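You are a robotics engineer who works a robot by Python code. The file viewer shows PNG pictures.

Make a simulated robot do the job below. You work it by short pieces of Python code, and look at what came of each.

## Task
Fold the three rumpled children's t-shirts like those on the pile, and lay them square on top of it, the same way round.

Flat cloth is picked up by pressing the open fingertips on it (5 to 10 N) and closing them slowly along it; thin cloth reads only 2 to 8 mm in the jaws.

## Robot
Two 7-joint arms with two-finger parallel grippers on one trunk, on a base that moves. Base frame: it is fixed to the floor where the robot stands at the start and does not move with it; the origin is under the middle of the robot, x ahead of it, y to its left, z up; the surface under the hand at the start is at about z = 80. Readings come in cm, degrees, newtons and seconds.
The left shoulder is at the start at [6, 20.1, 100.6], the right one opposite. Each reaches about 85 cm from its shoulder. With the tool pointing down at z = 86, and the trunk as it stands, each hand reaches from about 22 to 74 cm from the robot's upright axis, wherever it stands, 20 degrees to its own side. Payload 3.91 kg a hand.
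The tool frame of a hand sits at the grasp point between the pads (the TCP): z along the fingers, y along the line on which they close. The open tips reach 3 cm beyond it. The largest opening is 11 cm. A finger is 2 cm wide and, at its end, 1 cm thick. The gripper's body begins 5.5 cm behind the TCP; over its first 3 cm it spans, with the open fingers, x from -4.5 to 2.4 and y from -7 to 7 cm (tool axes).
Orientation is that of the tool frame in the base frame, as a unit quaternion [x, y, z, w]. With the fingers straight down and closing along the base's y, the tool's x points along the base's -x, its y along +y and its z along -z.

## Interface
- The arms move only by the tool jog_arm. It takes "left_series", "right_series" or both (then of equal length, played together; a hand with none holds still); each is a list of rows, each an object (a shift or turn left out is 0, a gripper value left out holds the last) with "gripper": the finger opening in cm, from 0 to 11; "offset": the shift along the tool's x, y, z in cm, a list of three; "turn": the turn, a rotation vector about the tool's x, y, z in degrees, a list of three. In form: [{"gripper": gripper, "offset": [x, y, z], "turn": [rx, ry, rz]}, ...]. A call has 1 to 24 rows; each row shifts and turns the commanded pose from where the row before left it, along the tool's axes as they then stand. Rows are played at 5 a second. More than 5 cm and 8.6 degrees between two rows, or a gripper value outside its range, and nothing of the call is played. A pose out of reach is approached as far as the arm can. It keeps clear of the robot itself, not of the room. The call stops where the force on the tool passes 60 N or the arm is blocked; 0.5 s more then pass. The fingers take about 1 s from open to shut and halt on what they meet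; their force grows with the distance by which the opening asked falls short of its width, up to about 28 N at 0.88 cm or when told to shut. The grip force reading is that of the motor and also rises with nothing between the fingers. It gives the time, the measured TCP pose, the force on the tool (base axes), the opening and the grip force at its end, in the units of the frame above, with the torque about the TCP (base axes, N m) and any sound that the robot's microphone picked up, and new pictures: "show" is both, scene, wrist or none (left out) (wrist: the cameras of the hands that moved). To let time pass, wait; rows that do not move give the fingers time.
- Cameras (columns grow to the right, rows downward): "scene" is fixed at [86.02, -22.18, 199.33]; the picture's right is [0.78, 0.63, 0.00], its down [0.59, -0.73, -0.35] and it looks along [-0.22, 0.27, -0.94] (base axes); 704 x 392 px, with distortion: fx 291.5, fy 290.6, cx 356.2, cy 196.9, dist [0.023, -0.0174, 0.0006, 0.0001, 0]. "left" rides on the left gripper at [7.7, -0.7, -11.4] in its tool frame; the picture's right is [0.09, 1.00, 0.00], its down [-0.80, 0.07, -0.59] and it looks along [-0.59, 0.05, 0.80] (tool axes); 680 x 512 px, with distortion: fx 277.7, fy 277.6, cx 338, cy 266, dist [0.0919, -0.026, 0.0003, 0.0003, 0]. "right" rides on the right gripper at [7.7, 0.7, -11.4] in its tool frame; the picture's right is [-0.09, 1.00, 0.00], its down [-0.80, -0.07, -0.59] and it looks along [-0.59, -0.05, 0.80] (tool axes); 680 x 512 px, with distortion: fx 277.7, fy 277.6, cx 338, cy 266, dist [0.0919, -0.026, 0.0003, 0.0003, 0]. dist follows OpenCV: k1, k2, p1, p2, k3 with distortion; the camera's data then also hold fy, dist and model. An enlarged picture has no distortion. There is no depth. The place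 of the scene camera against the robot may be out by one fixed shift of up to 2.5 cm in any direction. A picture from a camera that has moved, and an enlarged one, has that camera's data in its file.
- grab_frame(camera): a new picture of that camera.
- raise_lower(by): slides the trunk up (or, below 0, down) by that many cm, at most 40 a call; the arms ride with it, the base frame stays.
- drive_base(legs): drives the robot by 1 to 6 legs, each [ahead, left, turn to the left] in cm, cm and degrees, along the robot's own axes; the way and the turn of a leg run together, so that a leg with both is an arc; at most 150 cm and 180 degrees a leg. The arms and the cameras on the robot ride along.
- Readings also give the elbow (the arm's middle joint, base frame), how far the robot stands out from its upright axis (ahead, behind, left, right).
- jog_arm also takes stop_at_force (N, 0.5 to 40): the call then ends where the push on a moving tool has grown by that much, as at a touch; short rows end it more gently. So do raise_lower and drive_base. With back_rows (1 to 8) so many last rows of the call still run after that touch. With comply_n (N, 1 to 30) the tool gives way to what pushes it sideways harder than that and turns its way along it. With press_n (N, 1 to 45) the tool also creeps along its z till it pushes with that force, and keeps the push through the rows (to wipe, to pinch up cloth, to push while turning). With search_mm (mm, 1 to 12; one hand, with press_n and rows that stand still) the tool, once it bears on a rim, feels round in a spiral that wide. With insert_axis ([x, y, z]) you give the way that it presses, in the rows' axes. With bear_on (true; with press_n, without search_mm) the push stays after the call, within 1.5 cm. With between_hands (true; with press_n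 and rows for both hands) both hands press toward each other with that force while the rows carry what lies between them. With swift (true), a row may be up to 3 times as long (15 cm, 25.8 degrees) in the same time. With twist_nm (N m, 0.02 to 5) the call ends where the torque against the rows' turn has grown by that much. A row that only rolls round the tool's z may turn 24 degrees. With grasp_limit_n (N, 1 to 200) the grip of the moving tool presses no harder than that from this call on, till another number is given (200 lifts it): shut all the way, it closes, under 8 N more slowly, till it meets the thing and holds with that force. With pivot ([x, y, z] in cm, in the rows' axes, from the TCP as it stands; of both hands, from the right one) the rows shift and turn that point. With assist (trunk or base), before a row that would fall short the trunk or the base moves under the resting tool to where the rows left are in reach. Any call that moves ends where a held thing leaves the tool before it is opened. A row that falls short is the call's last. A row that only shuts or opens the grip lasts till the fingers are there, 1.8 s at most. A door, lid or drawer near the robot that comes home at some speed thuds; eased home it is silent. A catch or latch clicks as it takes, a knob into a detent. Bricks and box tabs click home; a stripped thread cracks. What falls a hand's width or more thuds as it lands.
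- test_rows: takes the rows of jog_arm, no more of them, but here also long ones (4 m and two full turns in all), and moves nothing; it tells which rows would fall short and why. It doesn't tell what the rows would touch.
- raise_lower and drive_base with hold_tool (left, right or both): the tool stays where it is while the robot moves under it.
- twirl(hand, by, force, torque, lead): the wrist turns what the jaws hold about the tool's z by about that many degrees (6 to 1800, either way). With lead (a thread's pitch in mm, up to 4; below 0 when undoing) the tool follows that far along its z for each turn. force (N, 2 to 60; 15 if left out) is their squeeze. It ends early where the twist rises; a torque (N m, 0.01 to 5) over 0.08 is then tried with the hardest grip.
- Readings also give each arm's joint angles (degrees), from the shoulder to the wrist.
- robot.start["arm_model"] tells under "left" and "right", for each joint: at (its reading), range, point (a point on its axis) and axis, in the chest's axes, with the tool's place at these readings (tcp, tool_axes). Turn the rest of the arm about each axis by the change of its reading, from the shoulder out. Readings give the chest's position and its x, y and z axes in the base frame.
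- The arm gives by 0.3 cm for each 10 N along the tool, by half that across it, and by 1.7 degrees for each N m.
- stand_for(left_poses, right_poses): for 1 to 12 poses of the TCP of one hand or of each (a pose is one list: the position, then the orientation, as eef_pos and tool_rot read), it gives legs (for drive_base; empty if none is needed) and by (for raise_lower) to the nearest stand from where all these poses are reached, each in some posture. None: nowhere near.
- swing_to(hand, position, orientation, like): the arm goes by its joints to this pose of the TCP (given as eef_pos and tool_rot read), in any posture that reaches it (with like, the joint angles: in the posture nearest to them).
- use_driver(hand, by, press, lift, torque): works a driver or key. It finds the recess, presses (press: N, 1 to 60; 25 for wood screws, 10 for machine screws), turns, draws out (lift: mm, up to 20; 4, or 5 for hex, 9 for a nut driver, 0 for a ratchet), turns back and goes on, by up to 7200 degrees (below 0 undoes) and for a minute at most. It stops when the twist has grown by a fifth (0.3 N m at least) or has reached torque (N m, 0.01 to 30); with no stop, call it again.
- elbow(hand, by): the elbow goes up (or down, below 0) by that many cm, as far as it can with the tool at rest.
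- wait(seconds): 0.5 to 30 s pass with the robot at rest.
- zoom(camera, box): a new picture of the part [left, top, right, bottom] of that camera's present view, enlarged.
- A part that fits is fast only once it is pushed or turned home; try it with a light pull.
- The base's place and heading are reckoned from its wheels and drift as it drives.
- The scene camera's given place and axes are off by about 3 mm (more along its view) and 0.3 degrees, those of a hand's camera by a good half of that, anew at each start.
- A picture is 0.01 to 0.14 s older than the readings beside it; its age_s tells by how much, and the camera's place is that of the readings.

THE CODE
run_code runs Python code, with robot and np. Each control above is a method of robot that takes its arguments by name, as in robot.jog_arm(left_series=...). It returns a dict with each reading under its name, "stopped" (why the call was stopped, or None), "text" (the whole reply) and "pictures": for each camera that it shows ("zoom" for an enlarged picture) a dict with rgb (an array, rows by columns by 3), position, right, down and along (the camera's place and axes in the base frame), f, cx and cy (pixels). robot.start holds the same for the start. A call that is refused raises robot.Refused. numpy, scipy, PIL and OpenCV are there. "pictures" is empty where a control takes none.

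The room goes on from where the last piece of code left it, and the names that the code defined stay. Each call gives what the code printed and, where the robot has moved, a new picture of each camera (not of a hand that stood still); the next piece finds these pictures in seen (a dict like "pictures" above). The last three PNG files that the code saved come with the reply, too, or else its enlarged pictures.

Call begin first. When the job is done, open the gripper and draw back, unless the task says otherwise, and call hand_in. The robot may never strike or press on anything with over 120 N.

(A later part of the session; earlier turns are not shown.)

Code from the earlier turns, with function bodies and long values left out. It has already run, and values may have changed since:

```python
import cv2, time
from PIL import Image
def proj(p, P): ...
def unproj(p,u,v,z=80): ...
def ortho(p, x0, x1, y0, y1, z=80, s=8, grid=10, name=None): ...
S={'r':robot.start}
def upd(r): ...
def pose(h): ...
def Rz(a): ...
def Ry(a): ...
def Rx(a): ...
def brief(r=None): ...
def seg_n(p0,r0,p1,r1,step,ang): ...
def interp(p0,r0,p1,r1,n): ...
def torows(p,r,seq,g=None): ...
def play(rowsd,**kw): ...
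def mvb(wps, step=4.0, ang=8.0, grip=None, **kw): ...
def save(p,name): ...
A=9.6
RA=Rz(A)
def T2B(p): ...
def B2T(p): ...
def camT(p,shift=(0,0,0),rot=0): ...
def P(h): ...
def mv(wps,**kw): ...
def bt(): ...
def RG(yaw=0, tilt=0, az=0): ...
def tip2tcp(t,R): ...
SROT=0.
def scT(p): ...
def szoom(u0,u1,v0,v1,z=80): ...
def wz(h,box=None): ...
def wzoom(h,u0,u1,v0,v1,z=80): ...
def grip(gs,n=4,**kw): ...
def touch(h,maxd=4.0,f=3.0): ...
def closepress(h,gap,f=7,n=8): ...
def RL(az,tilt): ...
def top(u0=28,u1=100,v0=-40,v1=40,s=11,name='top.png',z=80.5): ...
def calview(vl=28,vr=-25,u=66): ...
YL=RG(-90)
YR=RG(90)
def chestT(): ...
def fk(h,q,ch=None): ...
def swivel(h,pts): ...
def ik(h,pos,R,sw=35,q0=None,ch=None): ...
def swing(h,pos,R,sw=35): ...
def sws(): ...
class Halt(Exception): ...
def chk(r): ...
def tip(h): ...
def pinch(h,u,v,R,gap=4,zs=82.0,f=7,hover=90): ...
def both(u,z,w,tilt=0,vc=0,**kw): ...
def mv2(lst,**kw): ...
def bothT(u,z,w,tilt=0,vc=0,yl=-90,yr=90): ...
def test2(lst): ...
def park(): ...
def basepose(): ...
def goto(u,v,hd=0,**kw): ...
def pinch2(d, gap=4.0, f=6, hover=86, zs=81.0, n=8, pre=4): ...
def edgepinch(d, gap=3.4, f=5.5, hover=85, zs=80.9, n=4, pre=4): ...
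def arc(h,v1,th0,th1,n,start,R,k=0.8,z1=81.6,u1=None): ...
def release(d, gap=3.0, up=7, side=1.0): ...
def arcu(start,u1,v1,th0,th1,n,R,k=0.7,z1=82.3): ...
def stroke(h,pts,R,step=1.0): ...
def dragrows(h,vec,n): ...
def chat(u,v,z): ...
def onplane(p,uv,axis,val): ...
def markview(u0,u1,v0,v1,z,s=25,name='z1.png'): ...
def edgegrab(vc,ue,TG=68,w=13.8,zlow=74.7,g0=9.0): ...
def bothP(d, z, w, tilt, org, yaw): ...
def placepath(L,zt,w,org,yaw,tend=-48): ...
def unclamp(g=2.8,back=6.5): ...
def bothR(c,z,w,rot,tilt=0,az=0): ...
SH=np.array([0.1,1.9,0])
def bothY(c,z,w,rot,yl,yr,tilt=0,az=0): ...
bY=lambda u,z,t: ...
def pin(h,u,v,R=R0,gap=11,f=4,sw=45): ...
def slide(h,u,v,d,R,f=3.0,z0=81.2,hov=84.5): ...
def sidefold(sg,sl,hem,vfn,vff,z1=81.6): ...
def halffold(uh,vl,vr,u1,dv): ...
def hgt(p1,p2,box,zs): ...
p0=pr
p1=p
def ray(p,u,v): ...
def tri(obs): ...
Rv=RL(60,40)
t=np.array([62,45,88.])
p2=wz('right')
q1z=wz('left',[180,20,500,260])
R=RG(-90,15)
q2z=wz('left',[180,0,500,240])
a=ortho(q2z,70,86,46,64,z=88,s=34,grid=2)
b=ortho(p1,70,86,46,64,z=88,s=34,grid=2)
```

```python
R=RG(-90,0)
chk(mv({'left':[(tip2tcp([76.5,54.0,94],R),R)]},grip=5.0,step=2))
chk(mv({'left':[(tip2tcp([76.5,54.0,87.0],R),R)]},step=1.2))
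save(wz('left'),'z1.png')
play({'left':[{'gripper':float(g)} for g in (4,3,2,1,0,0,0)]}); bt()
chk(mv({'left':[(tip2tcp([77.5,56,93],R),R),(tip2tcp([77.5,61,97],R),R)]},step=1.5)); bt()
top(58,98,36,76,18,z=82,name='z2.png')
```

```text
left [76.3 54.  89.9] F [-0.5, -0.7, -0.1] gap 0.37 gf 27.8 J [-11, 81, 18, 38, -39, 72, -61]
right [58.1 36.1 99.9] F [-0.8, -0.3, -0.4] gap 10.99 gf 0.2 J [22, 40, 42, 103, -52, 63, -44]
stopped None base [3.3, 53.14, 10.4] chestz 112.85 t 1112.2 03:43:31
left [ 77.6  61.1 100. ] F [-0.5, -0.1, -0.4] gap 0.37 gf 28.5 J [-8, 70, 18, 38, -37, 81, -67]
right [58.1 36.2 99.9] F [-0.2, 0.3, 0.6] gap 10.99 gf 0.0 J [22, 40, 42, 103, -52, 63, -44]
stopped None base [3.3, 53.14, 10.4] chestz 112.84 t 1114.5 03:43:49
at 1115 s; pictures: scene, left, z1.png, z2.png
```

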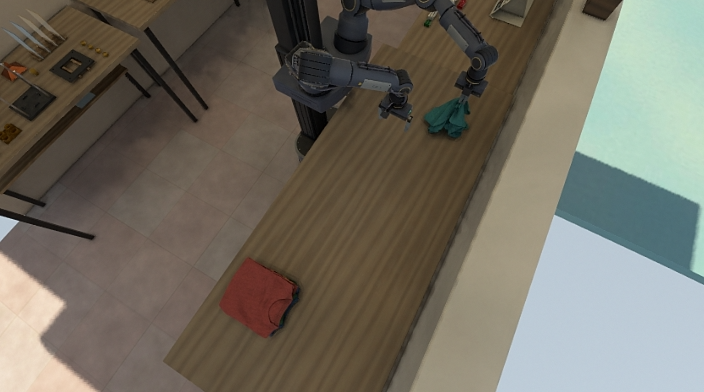

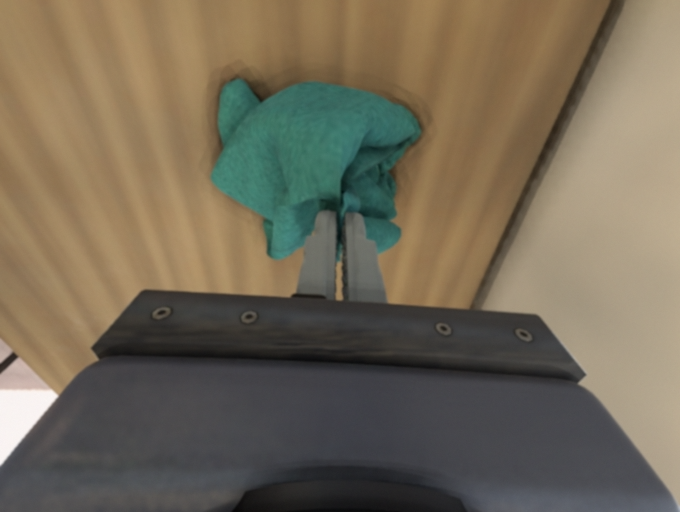

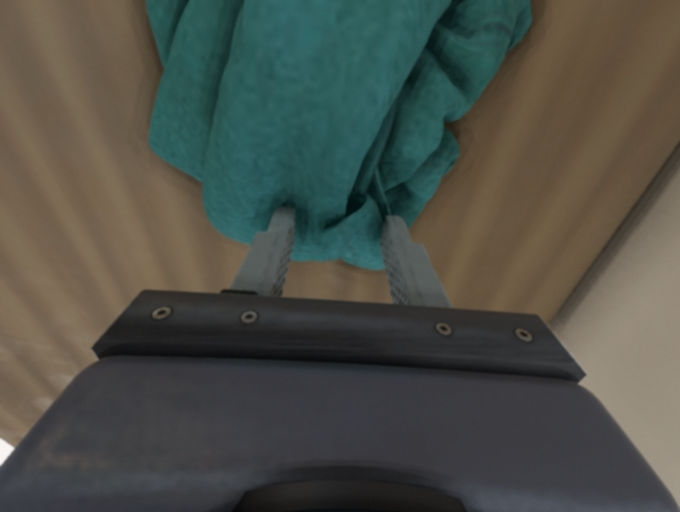

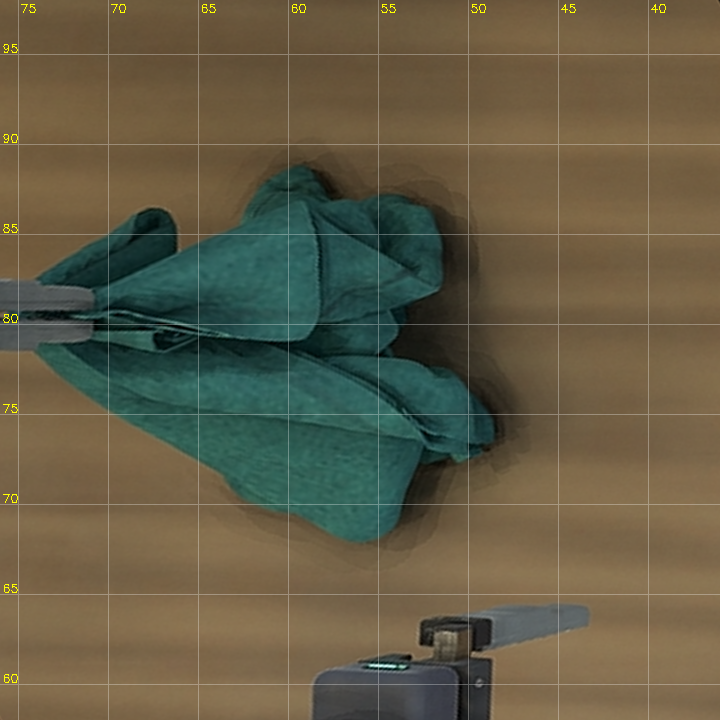

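```python
Rv=RL(90,25)
swing('right',tip2tcp([72,44,92],Rv),Rv,45)
r1=wz('right'); save(wz('right',[170,90,510,330]),'z1.png')
Rv=RL(70,20)
chk(mv({'right':[(tip2tcp([68,47,88],Rv),Rv)]},step=3))
r2=wz('right'); r2z=wz('right',[170,90,510,330]); save(r2z,'z2.png'); bt()
```

```text
left [ 77.6  61.  100. ] F [-0.5, -0.2, -0.7] gap 0.37 gf 27.7 J [-8, 70, 18, 39, -37, 81, -67]
right [67.8 46.  90.9] F [-0.1, 0.1, -0.4] gap 10.99 gf 0.1 J [4, 56, 15, 86, -27, 34, -44]
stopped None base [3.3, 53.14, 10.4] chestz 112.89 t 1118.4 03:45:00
at 1119 s; pictures: scene, right, z1.png, z2.png
```

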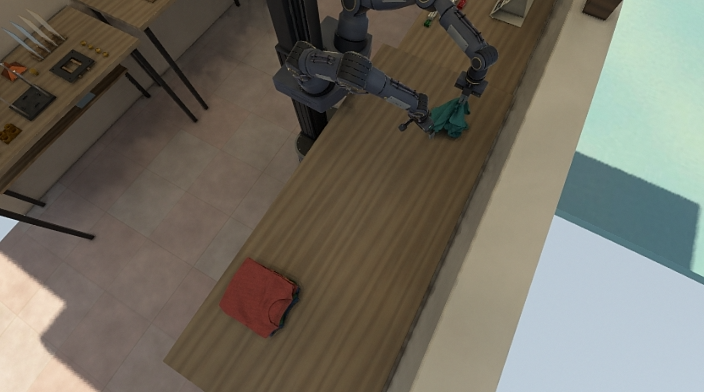

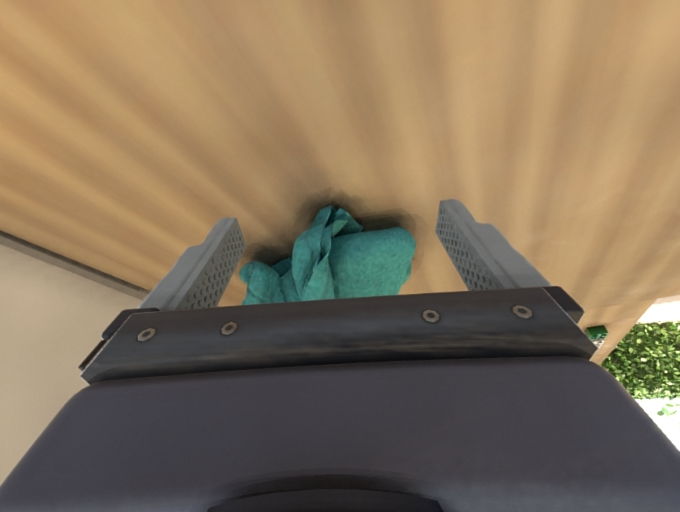

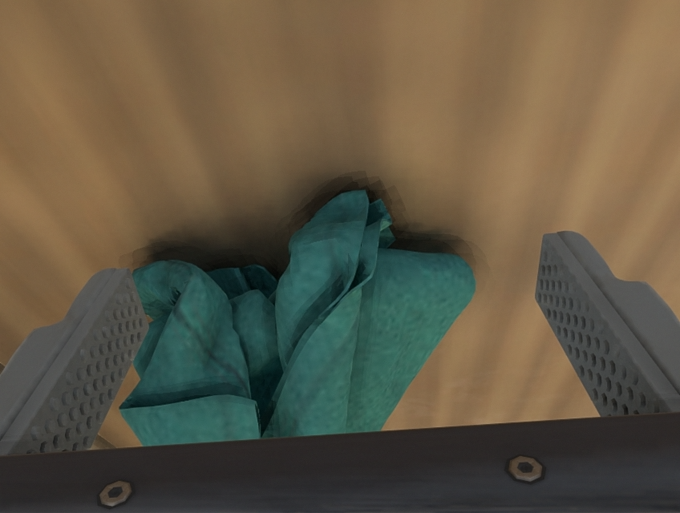

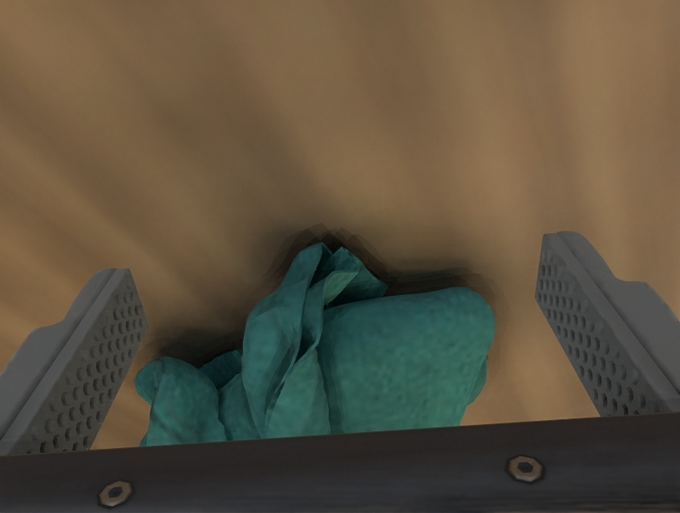

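```python
chk(mv({'right':[(np.array([60,34,100.]),YR),(np.array([48,22,106.]),YR)]},step=3))
R=RG(-90,15)
chk(mv({'left':[(tip2tcp([74,60,112],R),R),(tip2tcp([66,62,132],RG(-90,30)),RG(-90,30))]},step=2.5)); bt()
p=szoom(40,95,35,90,105); save(p,'z1.png')
```

```text
left [ 64.3  62.1 134.4] F [0.2, 0.0, -1.5] gap 0.37 gf 28.0 J [-18, 22, 23, 66, -41, 81, -56]
right [ 47.7  21.9 106. ] F [-0.1, -0.2, 0.4] gap 10.99 gf 0.1 J [22, 6, 12, 117, -26, 56, -84]
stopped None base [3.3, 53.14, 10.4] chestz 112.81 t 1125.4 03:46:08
at 1126 s; pictures: scene, right, left, z1.png
```

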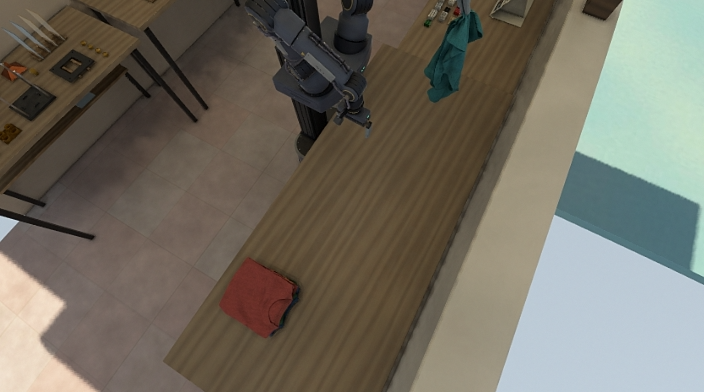

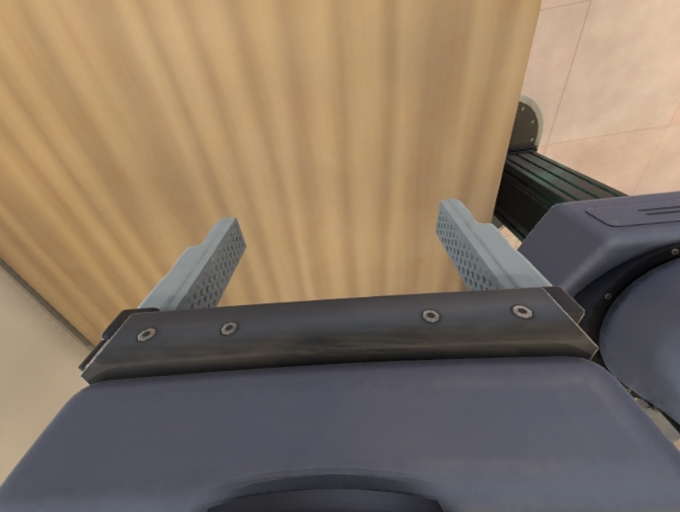

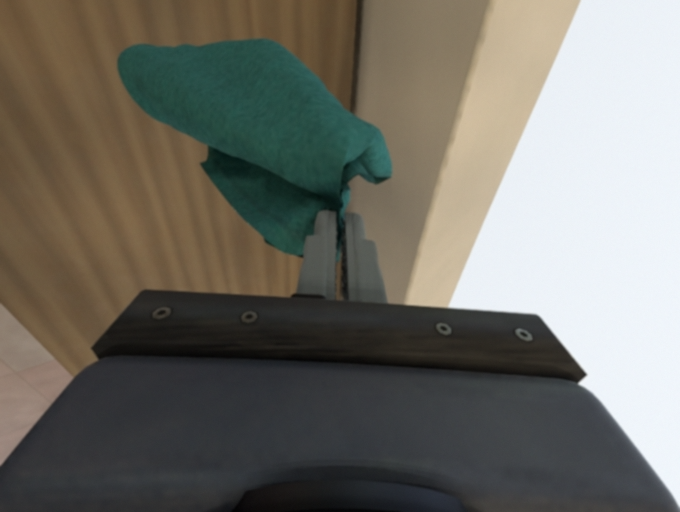

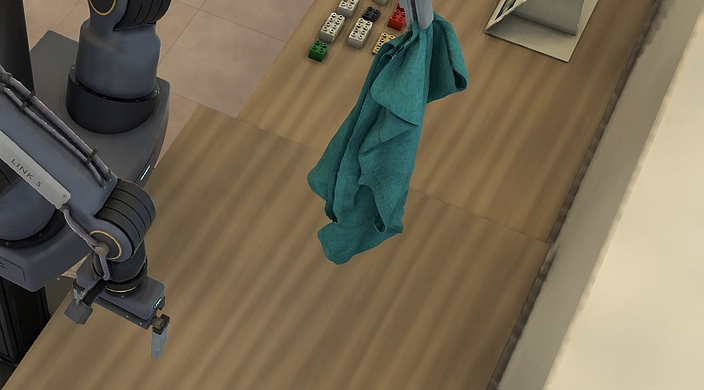

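```python
goto(4,2)
Rv=RL(90,50)
print(P('left')[0])
swing('right',tip2tcp([56,-18,118],Rv),Rv,45)
r1=wz('right'); Image.fromarray(r1['rgb'][::-1,::-1]).save('z1.png')
t=tip('left'); p=szoom(t[0]-22,t[0]+22,t[1]-25,t[1]+12,115); save(p,'z2.png'); bt()
```

```text
base [4.38 2.71 2.1 ]
[ 56.55370007  13.80189149 134.38      ]
left [ 56.5  13.6 134.4] F [0.7, 1.0, -0.7] gap 0.37 gf 27.5 J [-18, 22, 23, 66, -42, 81, -56]
right [ 56.1 -20.3 119.9] F [0.3, -0.4, -0.5] gap 10.99 gf 0.1 J [41, 31, 41, 72, 10, 84, -93]
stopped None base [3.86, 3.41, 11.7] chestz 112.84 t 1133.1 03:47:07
at 1134 s; pictures: scene, right, left, z1.png, z2.png
```

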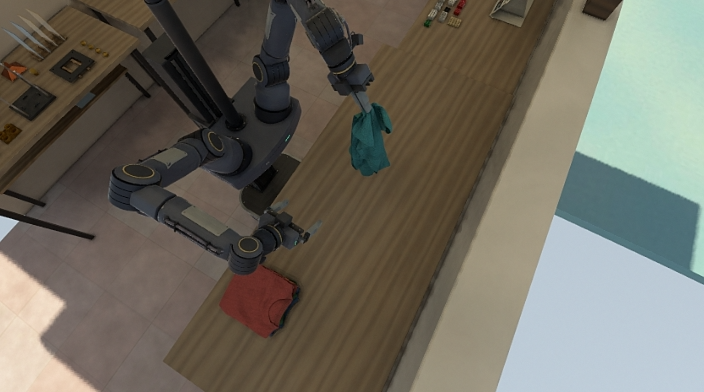

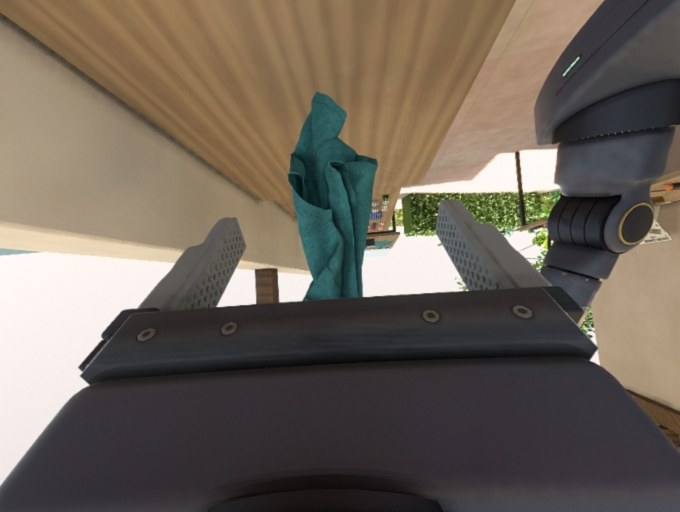

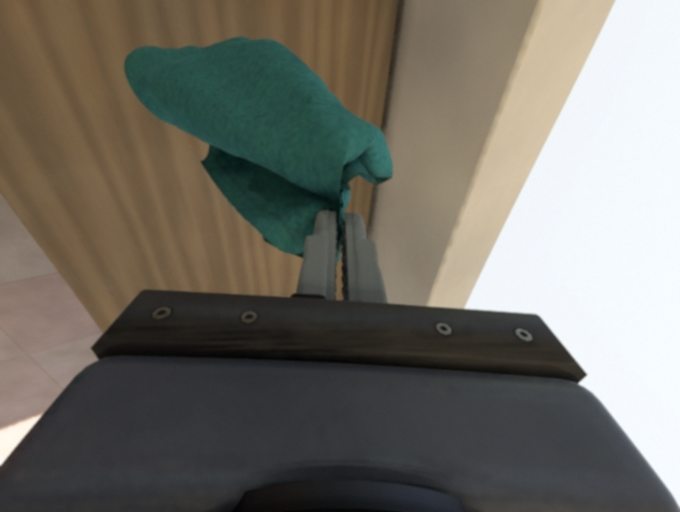

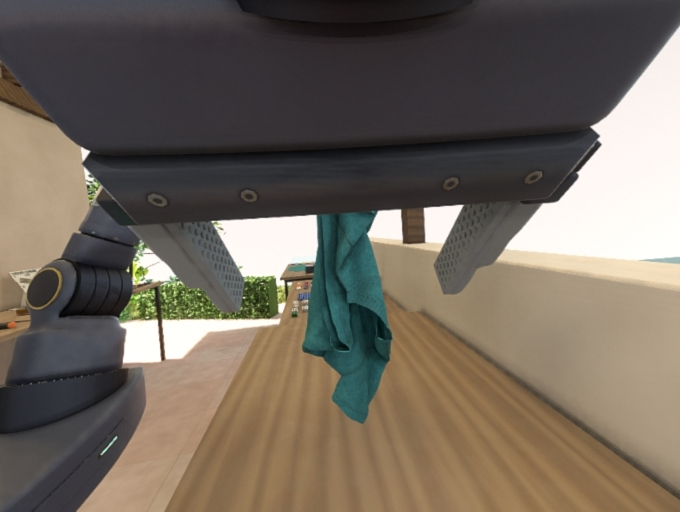

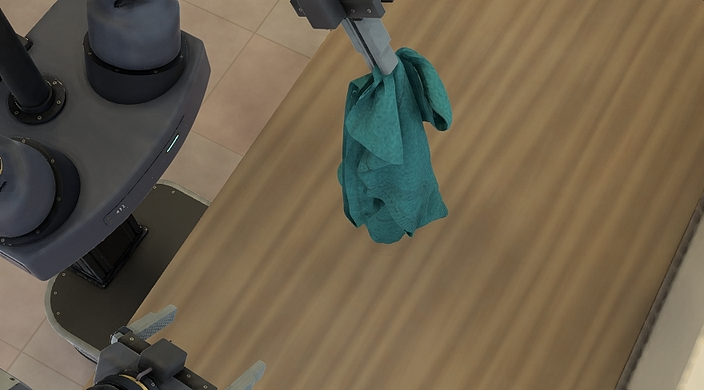

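```python
Rv=RL(90,55)
chk(mv({'right':[(tip2tcp([56,-12,134],Rv),Rv)]},step=3))
r2=wz('right'); r2z=wz('right',[150,20,510,300]); Image.fromarray(r2z['rgb'][::-1,::-1]).save('z1.png')
Rv=RL(55,55)
chk(mv({'right':[(tip2tcp([42,-6,134],Rv),Rv)]},step=3))
r3=wz('right'); r3z=wz('right',[150,20,510,300]); Image.fromarray(r3z['rgb'][::-1,::-1]).save('z2.png'); bt()
```

```text
left [ 56.4  13.6 134.4] F [-0.4, -0.1, 0.2] gap 0.37 gf 28.3 J [-18, 22, 23, 66, -42, 81, -55]
right [ 40.8  -8.  136.1] F [0.1, 0.1, -0.1] gap 10.99 gf 0.0 J [42, -26, 37, 103, 45, 70, -68]
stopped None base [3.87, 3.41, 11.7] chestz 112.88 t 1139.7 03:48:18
at 1140 s; pictures: scene, right, z1.png, z2.png
```

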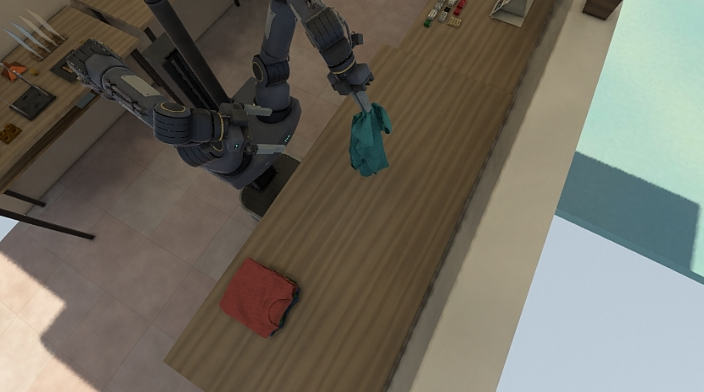

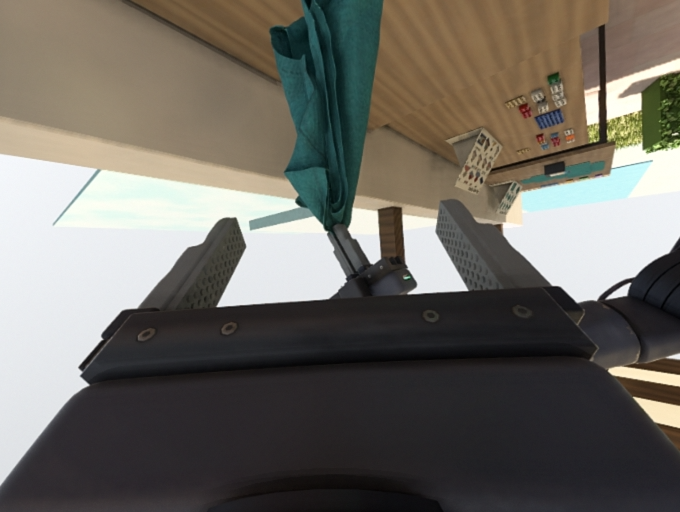

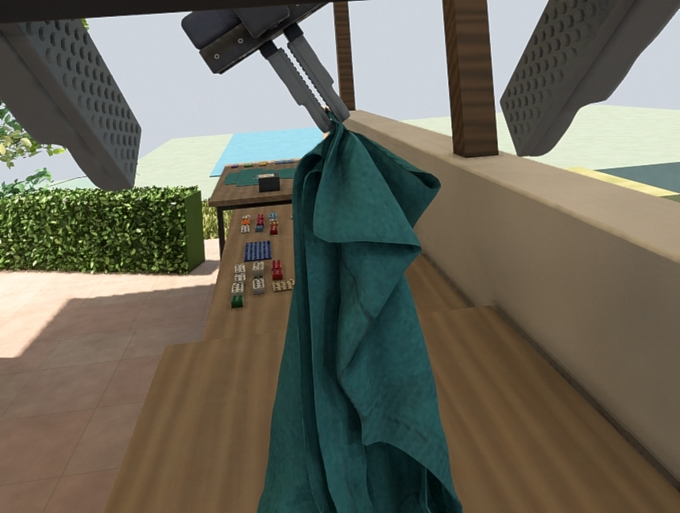

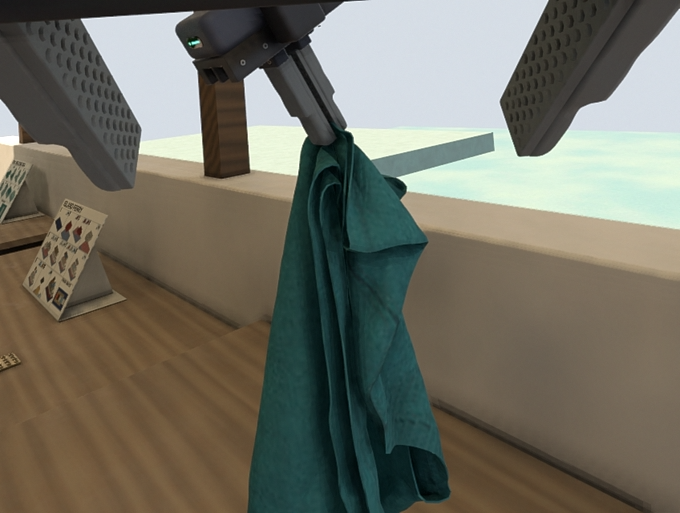

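```python
swing('right',np.array([40,-32,112.]),YR,35)
goto(10,2)
def Lp(u,v,z,tilt): R=RG(-90,tilt); return (tip2tcp([u,v,z],R),R)
chk(mv({'left':[Lp(48,8,131,20),Lp(44,6,126,15)]},step=2))
upd(robot.wait(seconds=1))
chk(mv({'left':[Lp(48,6,119,15),Lp(60,6,106,20),Lp(72,6,93,25),Lp(82,6,84,32)]},step=2))
grip({'left':5},5)
chk(mv({'left':[Lp(85,6,87,32),Lp(80,14,100,25),Lp(50,36,106,0)]},step=2.5))
top(28,100,-36,40,11)
```

```text
base [10.08  2.   -0.1 ]
at 1163 s; pictures: scene, right, left, top.png
```

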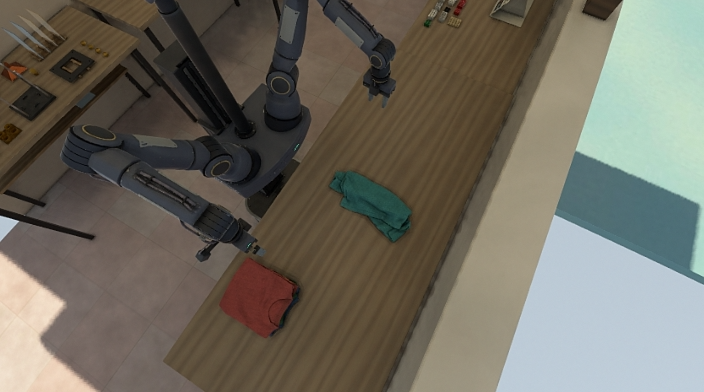

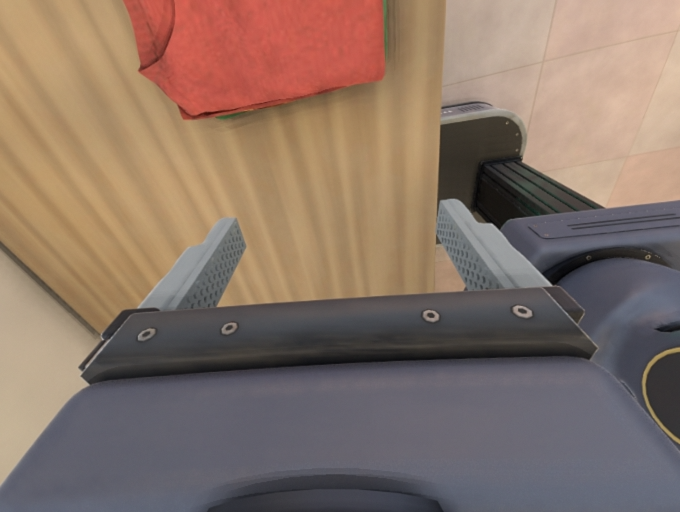

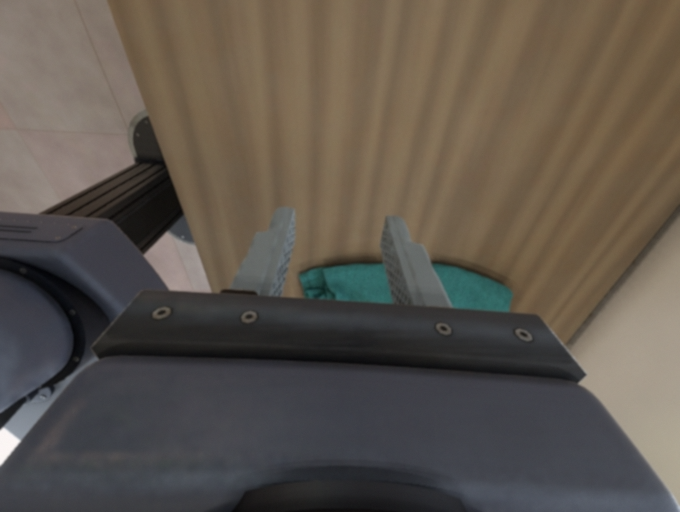

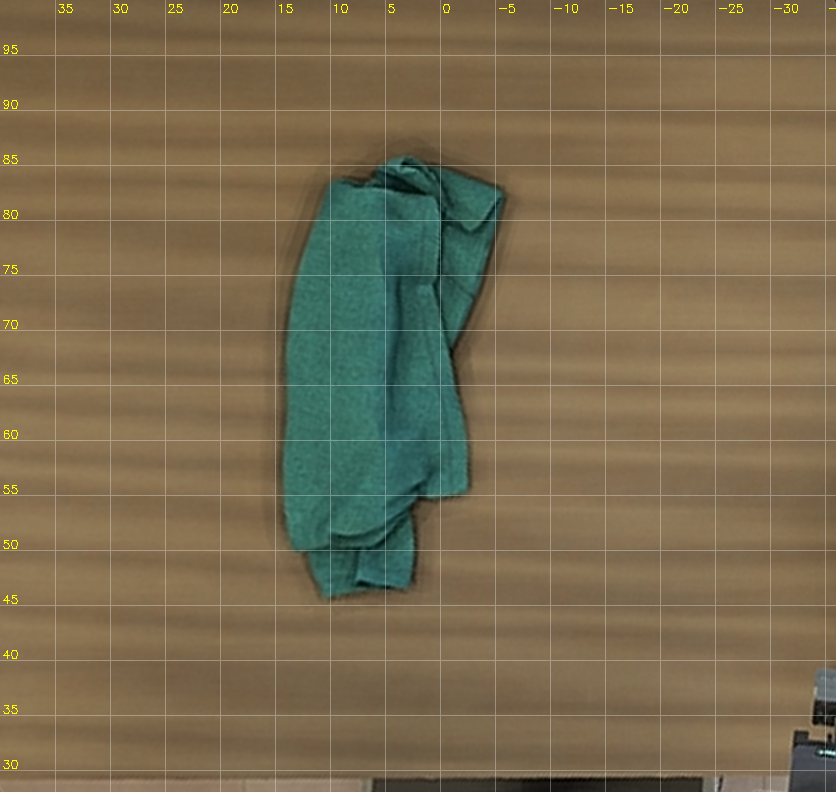

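```python
top(42,90,-12,20,20,z=82,name='z1.png')
swing('right',np.array([60,-9,100.]),YR,35)
ra=wz('right')
chk(mv({'right':[(np.array([75,-9,100.]),YR)]},step=3))
rb=wz('right'); save(wz('right',[150,60,530,320]),'z3.png')
a=ortho(ra,44,70,-10,16,z=82,s=24,grid=2); b=ortho(rb,64,90,-10,16,z=82,s=24,grid=2)
Image.fromarray(np.hstack([a,b])).save('z2.png')
```

```text
at 1169 s; pictures: scene, right, z1.png, z3.png, z2.png
```

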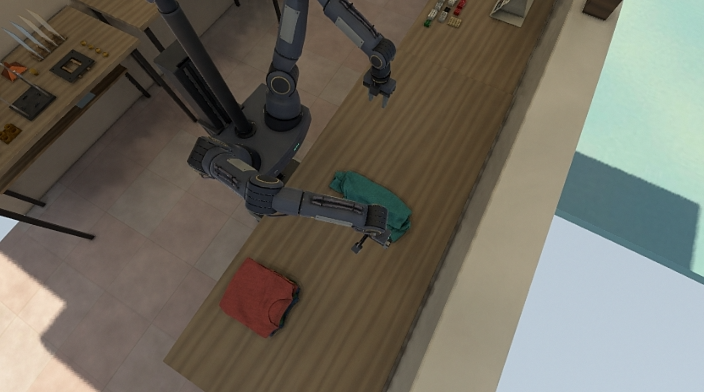

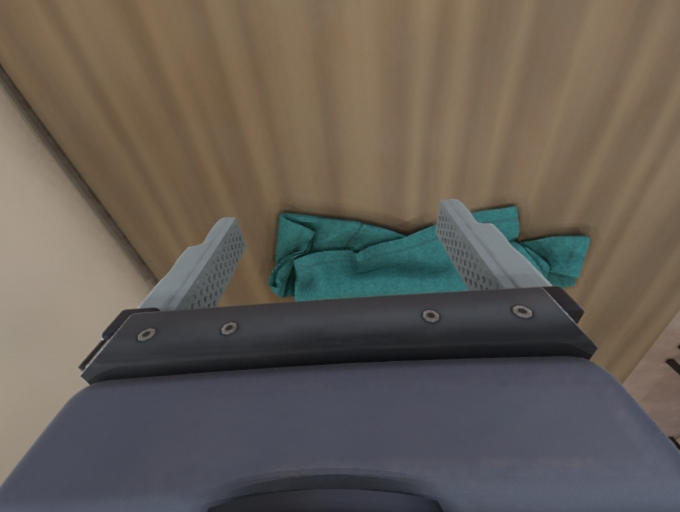

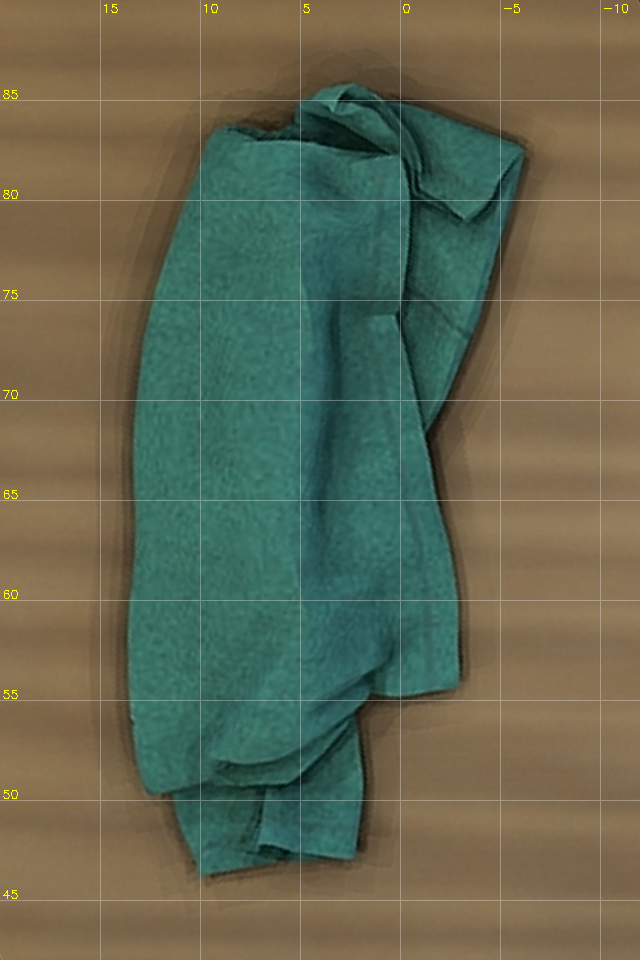

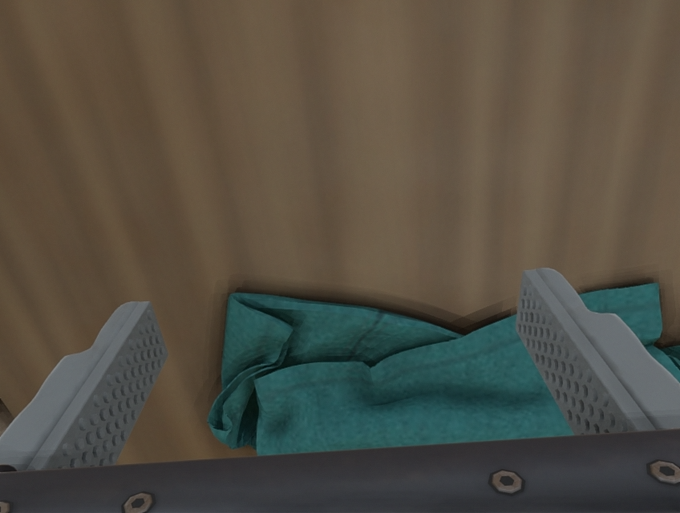

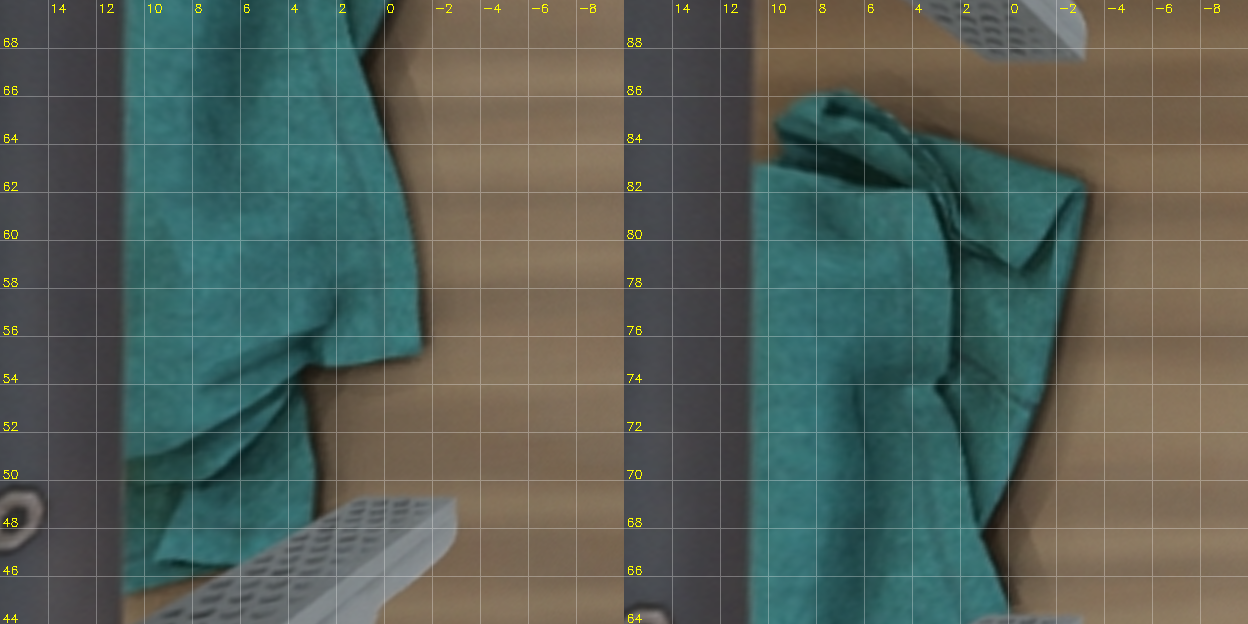

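```python
print(A,RA.as_rotvec(degrees=True),SH)
```

```text
9.6 [0.  0.  9.6] [0.1 1.9 0. ]
at 1169 s; pictures: none, as the robot has not moved
```

```python
print(SROT)
RA0=Rz(9.6); OFF=np.zeros(3)
def T2B(p): return RA.apply(np.array(p,float)-OFF)
def B2T(p): return RA.inv().apply(np.array(p,float))+OFF
def camX(p,Rr,shift):
    q=dict(p); q['position']=Rr.apply(np.array(p['position'],float))+np.array(shift)
    for k in ('right','down','along'): q[k]=Rr.apply(np.array(p[k],float))
    return q
def camT(p): return camX(p,RA.inv(),OFF)
def scT(p): return camX(p,Rz(SROT)*RA0.inv(),SH)
chk(mv({'right':[(np.array([45,-9,104.]),YR)]},step=4))
rc=wz('right'); lc=wz('left')
a=ortho(rc,22,62,-36,14,z=80,s=14,grid=2); b=ortho(lc,22,62,10,70,z=80,s=14,grid=2)
Image.fromarray(np.hstack([b,a])).save('z1.png')
ps=szoom(22,62,-36,40); ortho(ps,22,62,-36,50,z=80,s=14,grid=2,name='z2.png')
```

```text
0.0
at 1171 s; pictures: scene, right, z1.png, z2.png
```

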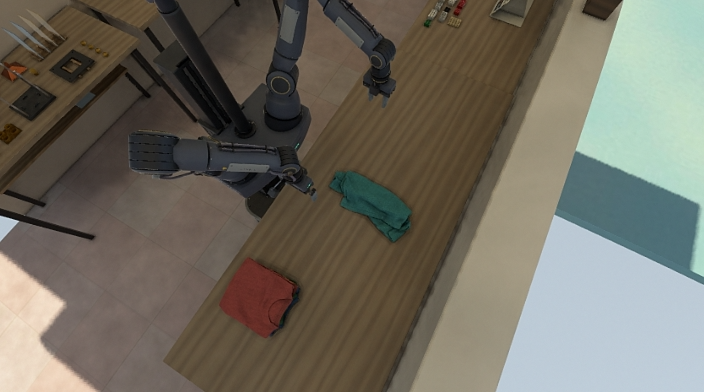

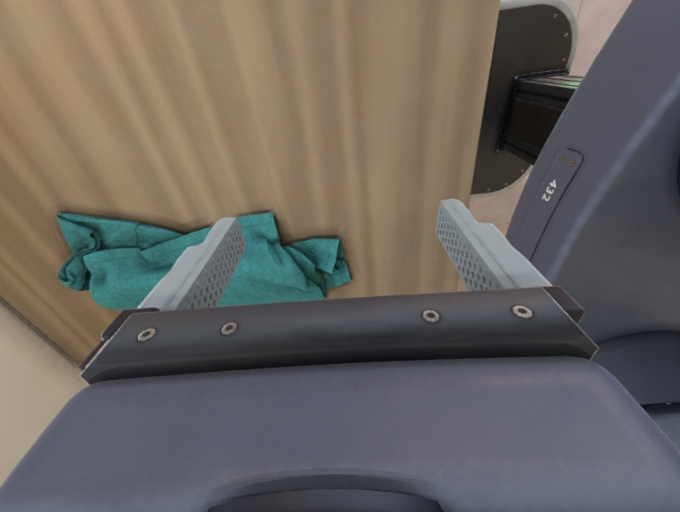

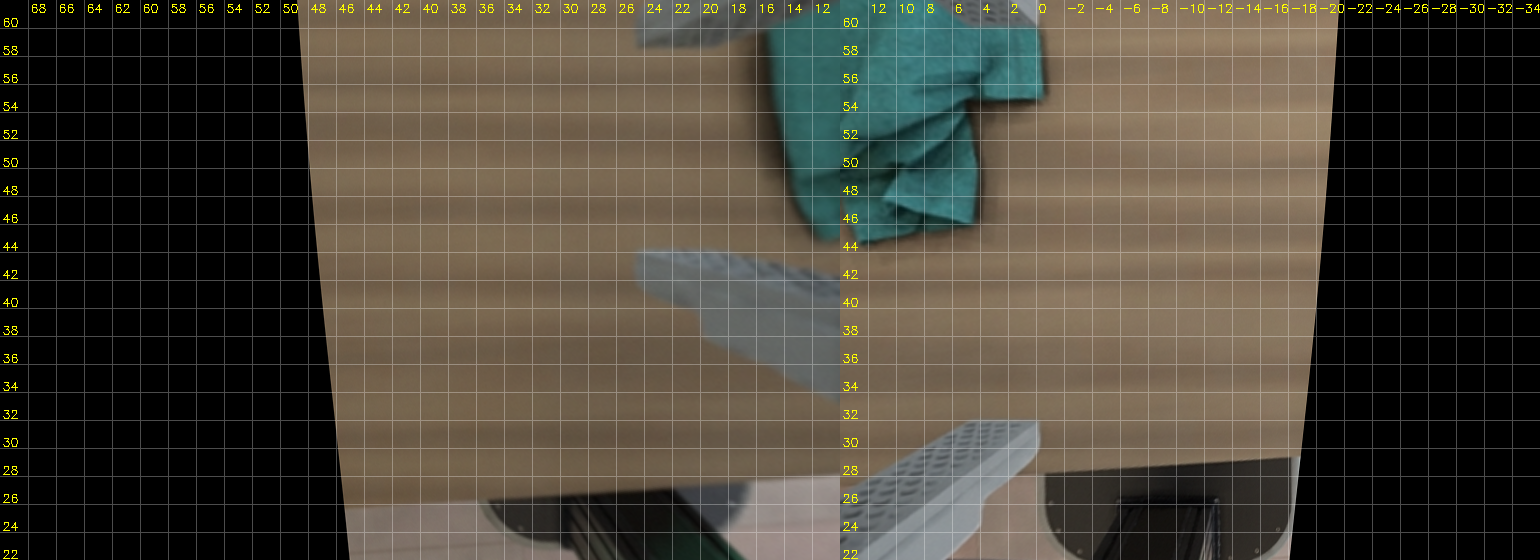

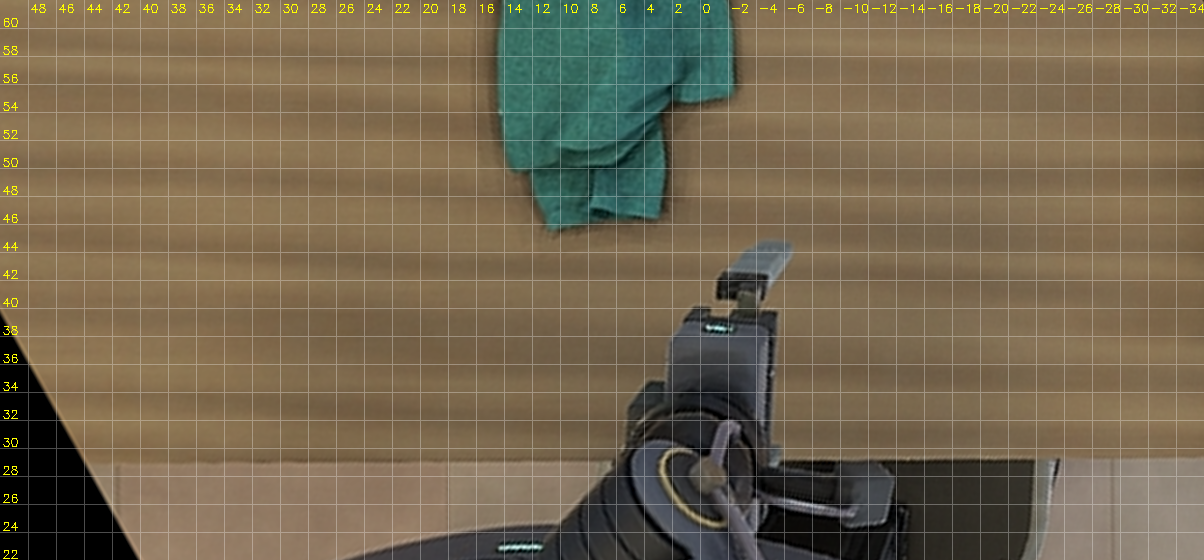

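```python
def recal(dA,p_old,p_new):
    global A,RA,OFF
    b=T2B(p_old); A=A+dA; RA=Rz(A); OFF=np.array(p_new,float)-RA.inv().apply(b); OFF[2]=0; print('A',A,'OFF',OFF)
def chestT():
    r=S['r']; c=np.array(r['chest position']); M=np.array(r['chest axes']).T
    return B2T(c), RA.inv().as_matrix()@M
recal(3.6,[54.95,-0.85,80.6],[55.2,-2.55,80.6])
print(basepose())
goto(10,2)
chk(mv({'right':[(np.array([64,-12,103.]),YR)],'left':[(np.array([45,30,104.]),YL)]},step=4))
rc=wz('right'); lc=wz('left')
a=ortho(rc,24,90,-26,14,z=80.5,s=12,grid=2); b=ortho(lc,24,90,0,44,z=80.5,s=12,grid=2)
Image.fromarray(np.hstack([b,a])).save('z1.png')
```

```text
A 13.2 OFF [0.41180321 1.74866177 0.        ]
(np.float64(10.601377146981351), np.float64(3.107772901023436), -3.6999999999999993)
base [9.99 2.06 0.5 ]
at 1174 s; pictures: scene, right, left, z1.png
```

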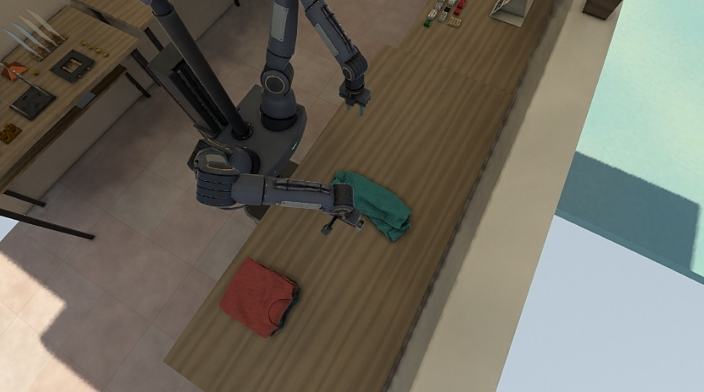

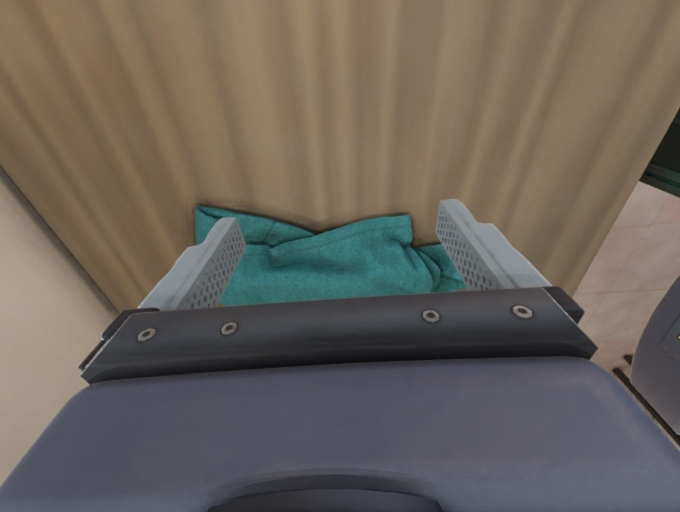

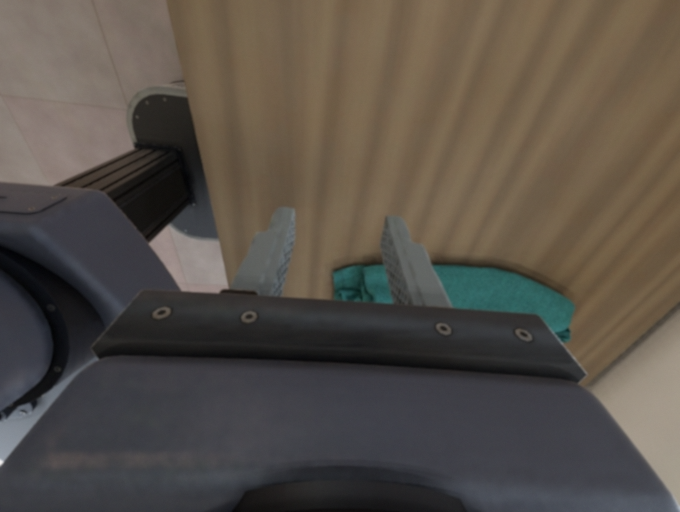

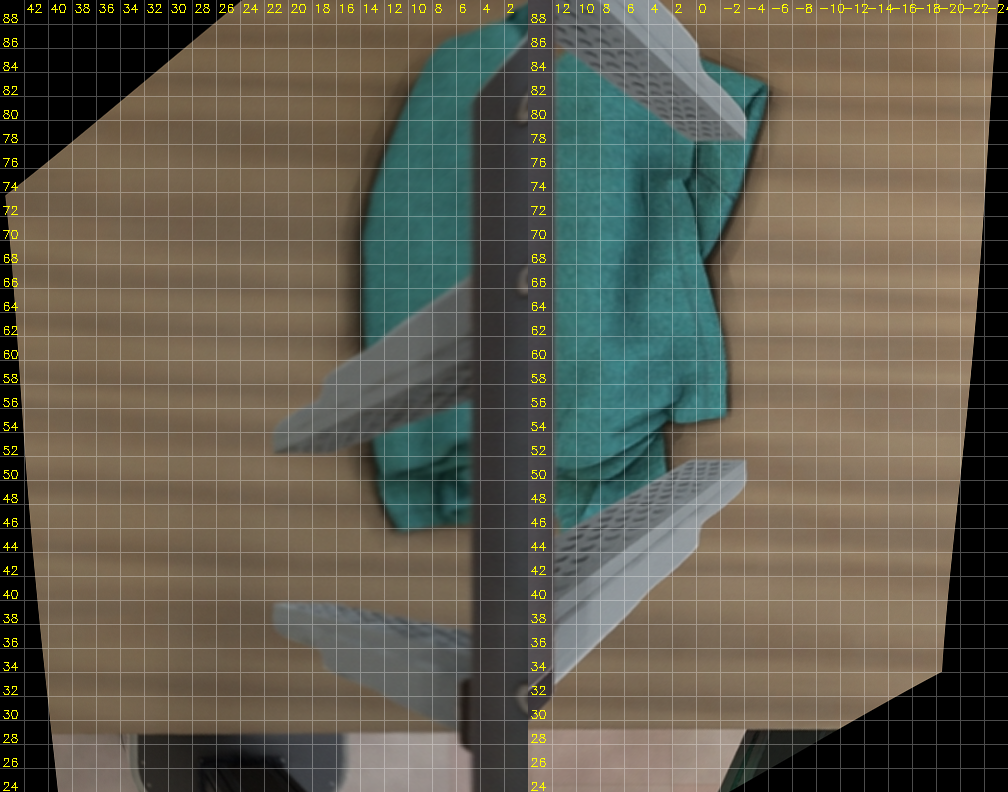

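```python
R=RG(0)
swing('right',tip2tcp([57,-2,92],R),R,35)
edgepinch({'right':(57.0,0.0,R,(0,-1))},gap=3.8)
chk(mv({'right':[(tip2tcp([57,-0.5,88],R),R)]},step=1.5))
save(wz('right'),'z1.png')
chk(mv({'right':[(tip2tcp([60,0,105],R),R),(tip2tcp([60,0,125],RG(0,15)),RG(0,15)),(tip2tcp([58,-2,141],RG(0,35)),RG(0,35))]},step=2.5)); bt()
```

```text
right tip [ 5.707e+01 -3.000e-02  8.021e+01] gap 0.28 gf 13.7 F [-0.1, -1.7, 5.5]
left [ 44.9  30.1 104. ] F [0.1, 0.2, -0.3] gap 5.02 gf 0.1 J [26, 9, 22, 121, -30, 53, -76]
right [ 56.3  -2.1 143.1] F [0.0, -0.6, -0.7] gap 0.27 gf 13.7 J [-32, 21, 24, 57, -48, 94, 41]
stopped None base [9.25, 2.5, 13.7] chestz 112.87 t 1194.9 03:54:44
at 1195 s; pictures: scene, right, z1.png
```

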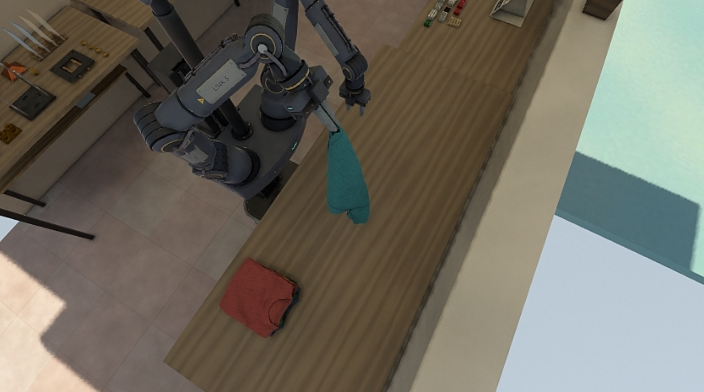

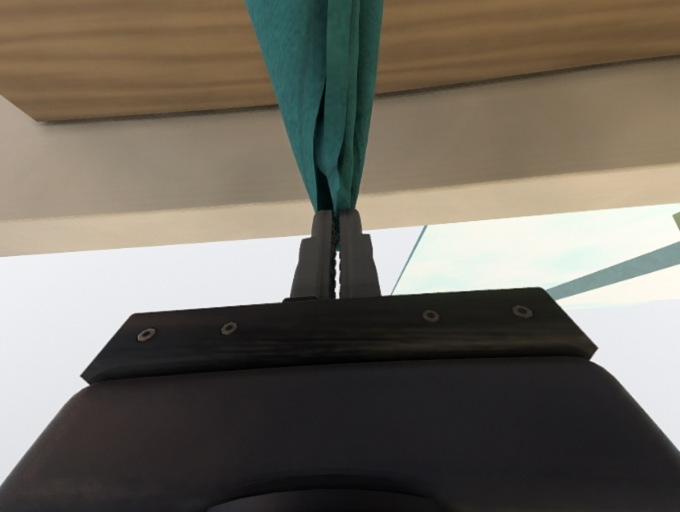

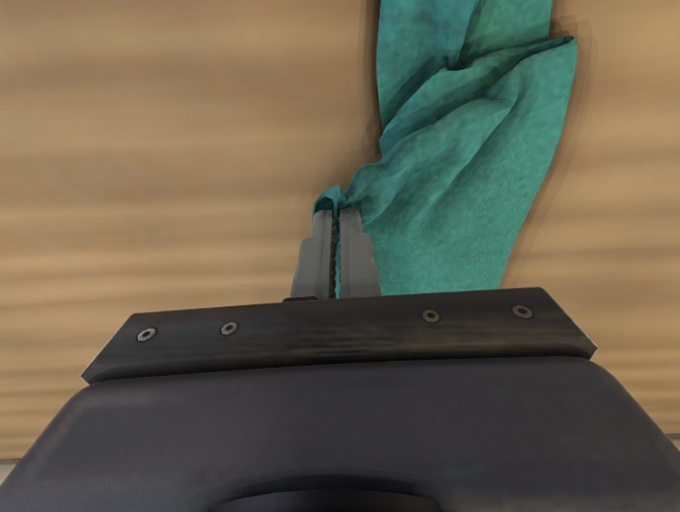

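```python
Rv=RL(-90,50)
swing('left',tip2tcp([58,22,120],Rv),Rv,45)
l1=wz('left'); l1z=wz('left',[150,20,510,300]); Image.fromarray(l1z['rgb'][::-1,::-1]).save('z1.png')
Rv=RL(-50,50)
chk(mv({'left':[(tip2tcp([44,15,120],Rv),Rv)]},step=3))
l2=wz('left'); l2z=wz('left',[150,20,510,300]); Image.fromarray(l2z['rgb'][::-1,::-1]).save('z2.png')
ps=szoom(42,76,-20,16,110); save(ps,'z3.png'); bt()
```

```text
left [ 42.4  16.7 121.9] F [0.8, 0.3, 0.3] gap 5.02 gf 0.0 J [53, -33, 35, 129, 54, 64, -93]
right [ 56.1  -2.2 143.1] F [0.4, -0.7, -0.3] gap 0.27 gf 13.8 J [-31, 21, 27, 57, -49, 94, 42]
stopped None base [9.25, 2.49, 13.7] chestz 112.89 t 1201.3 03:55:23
at 1202 s; pictures: scene, left, z1.png, z2.png, z3.png
```

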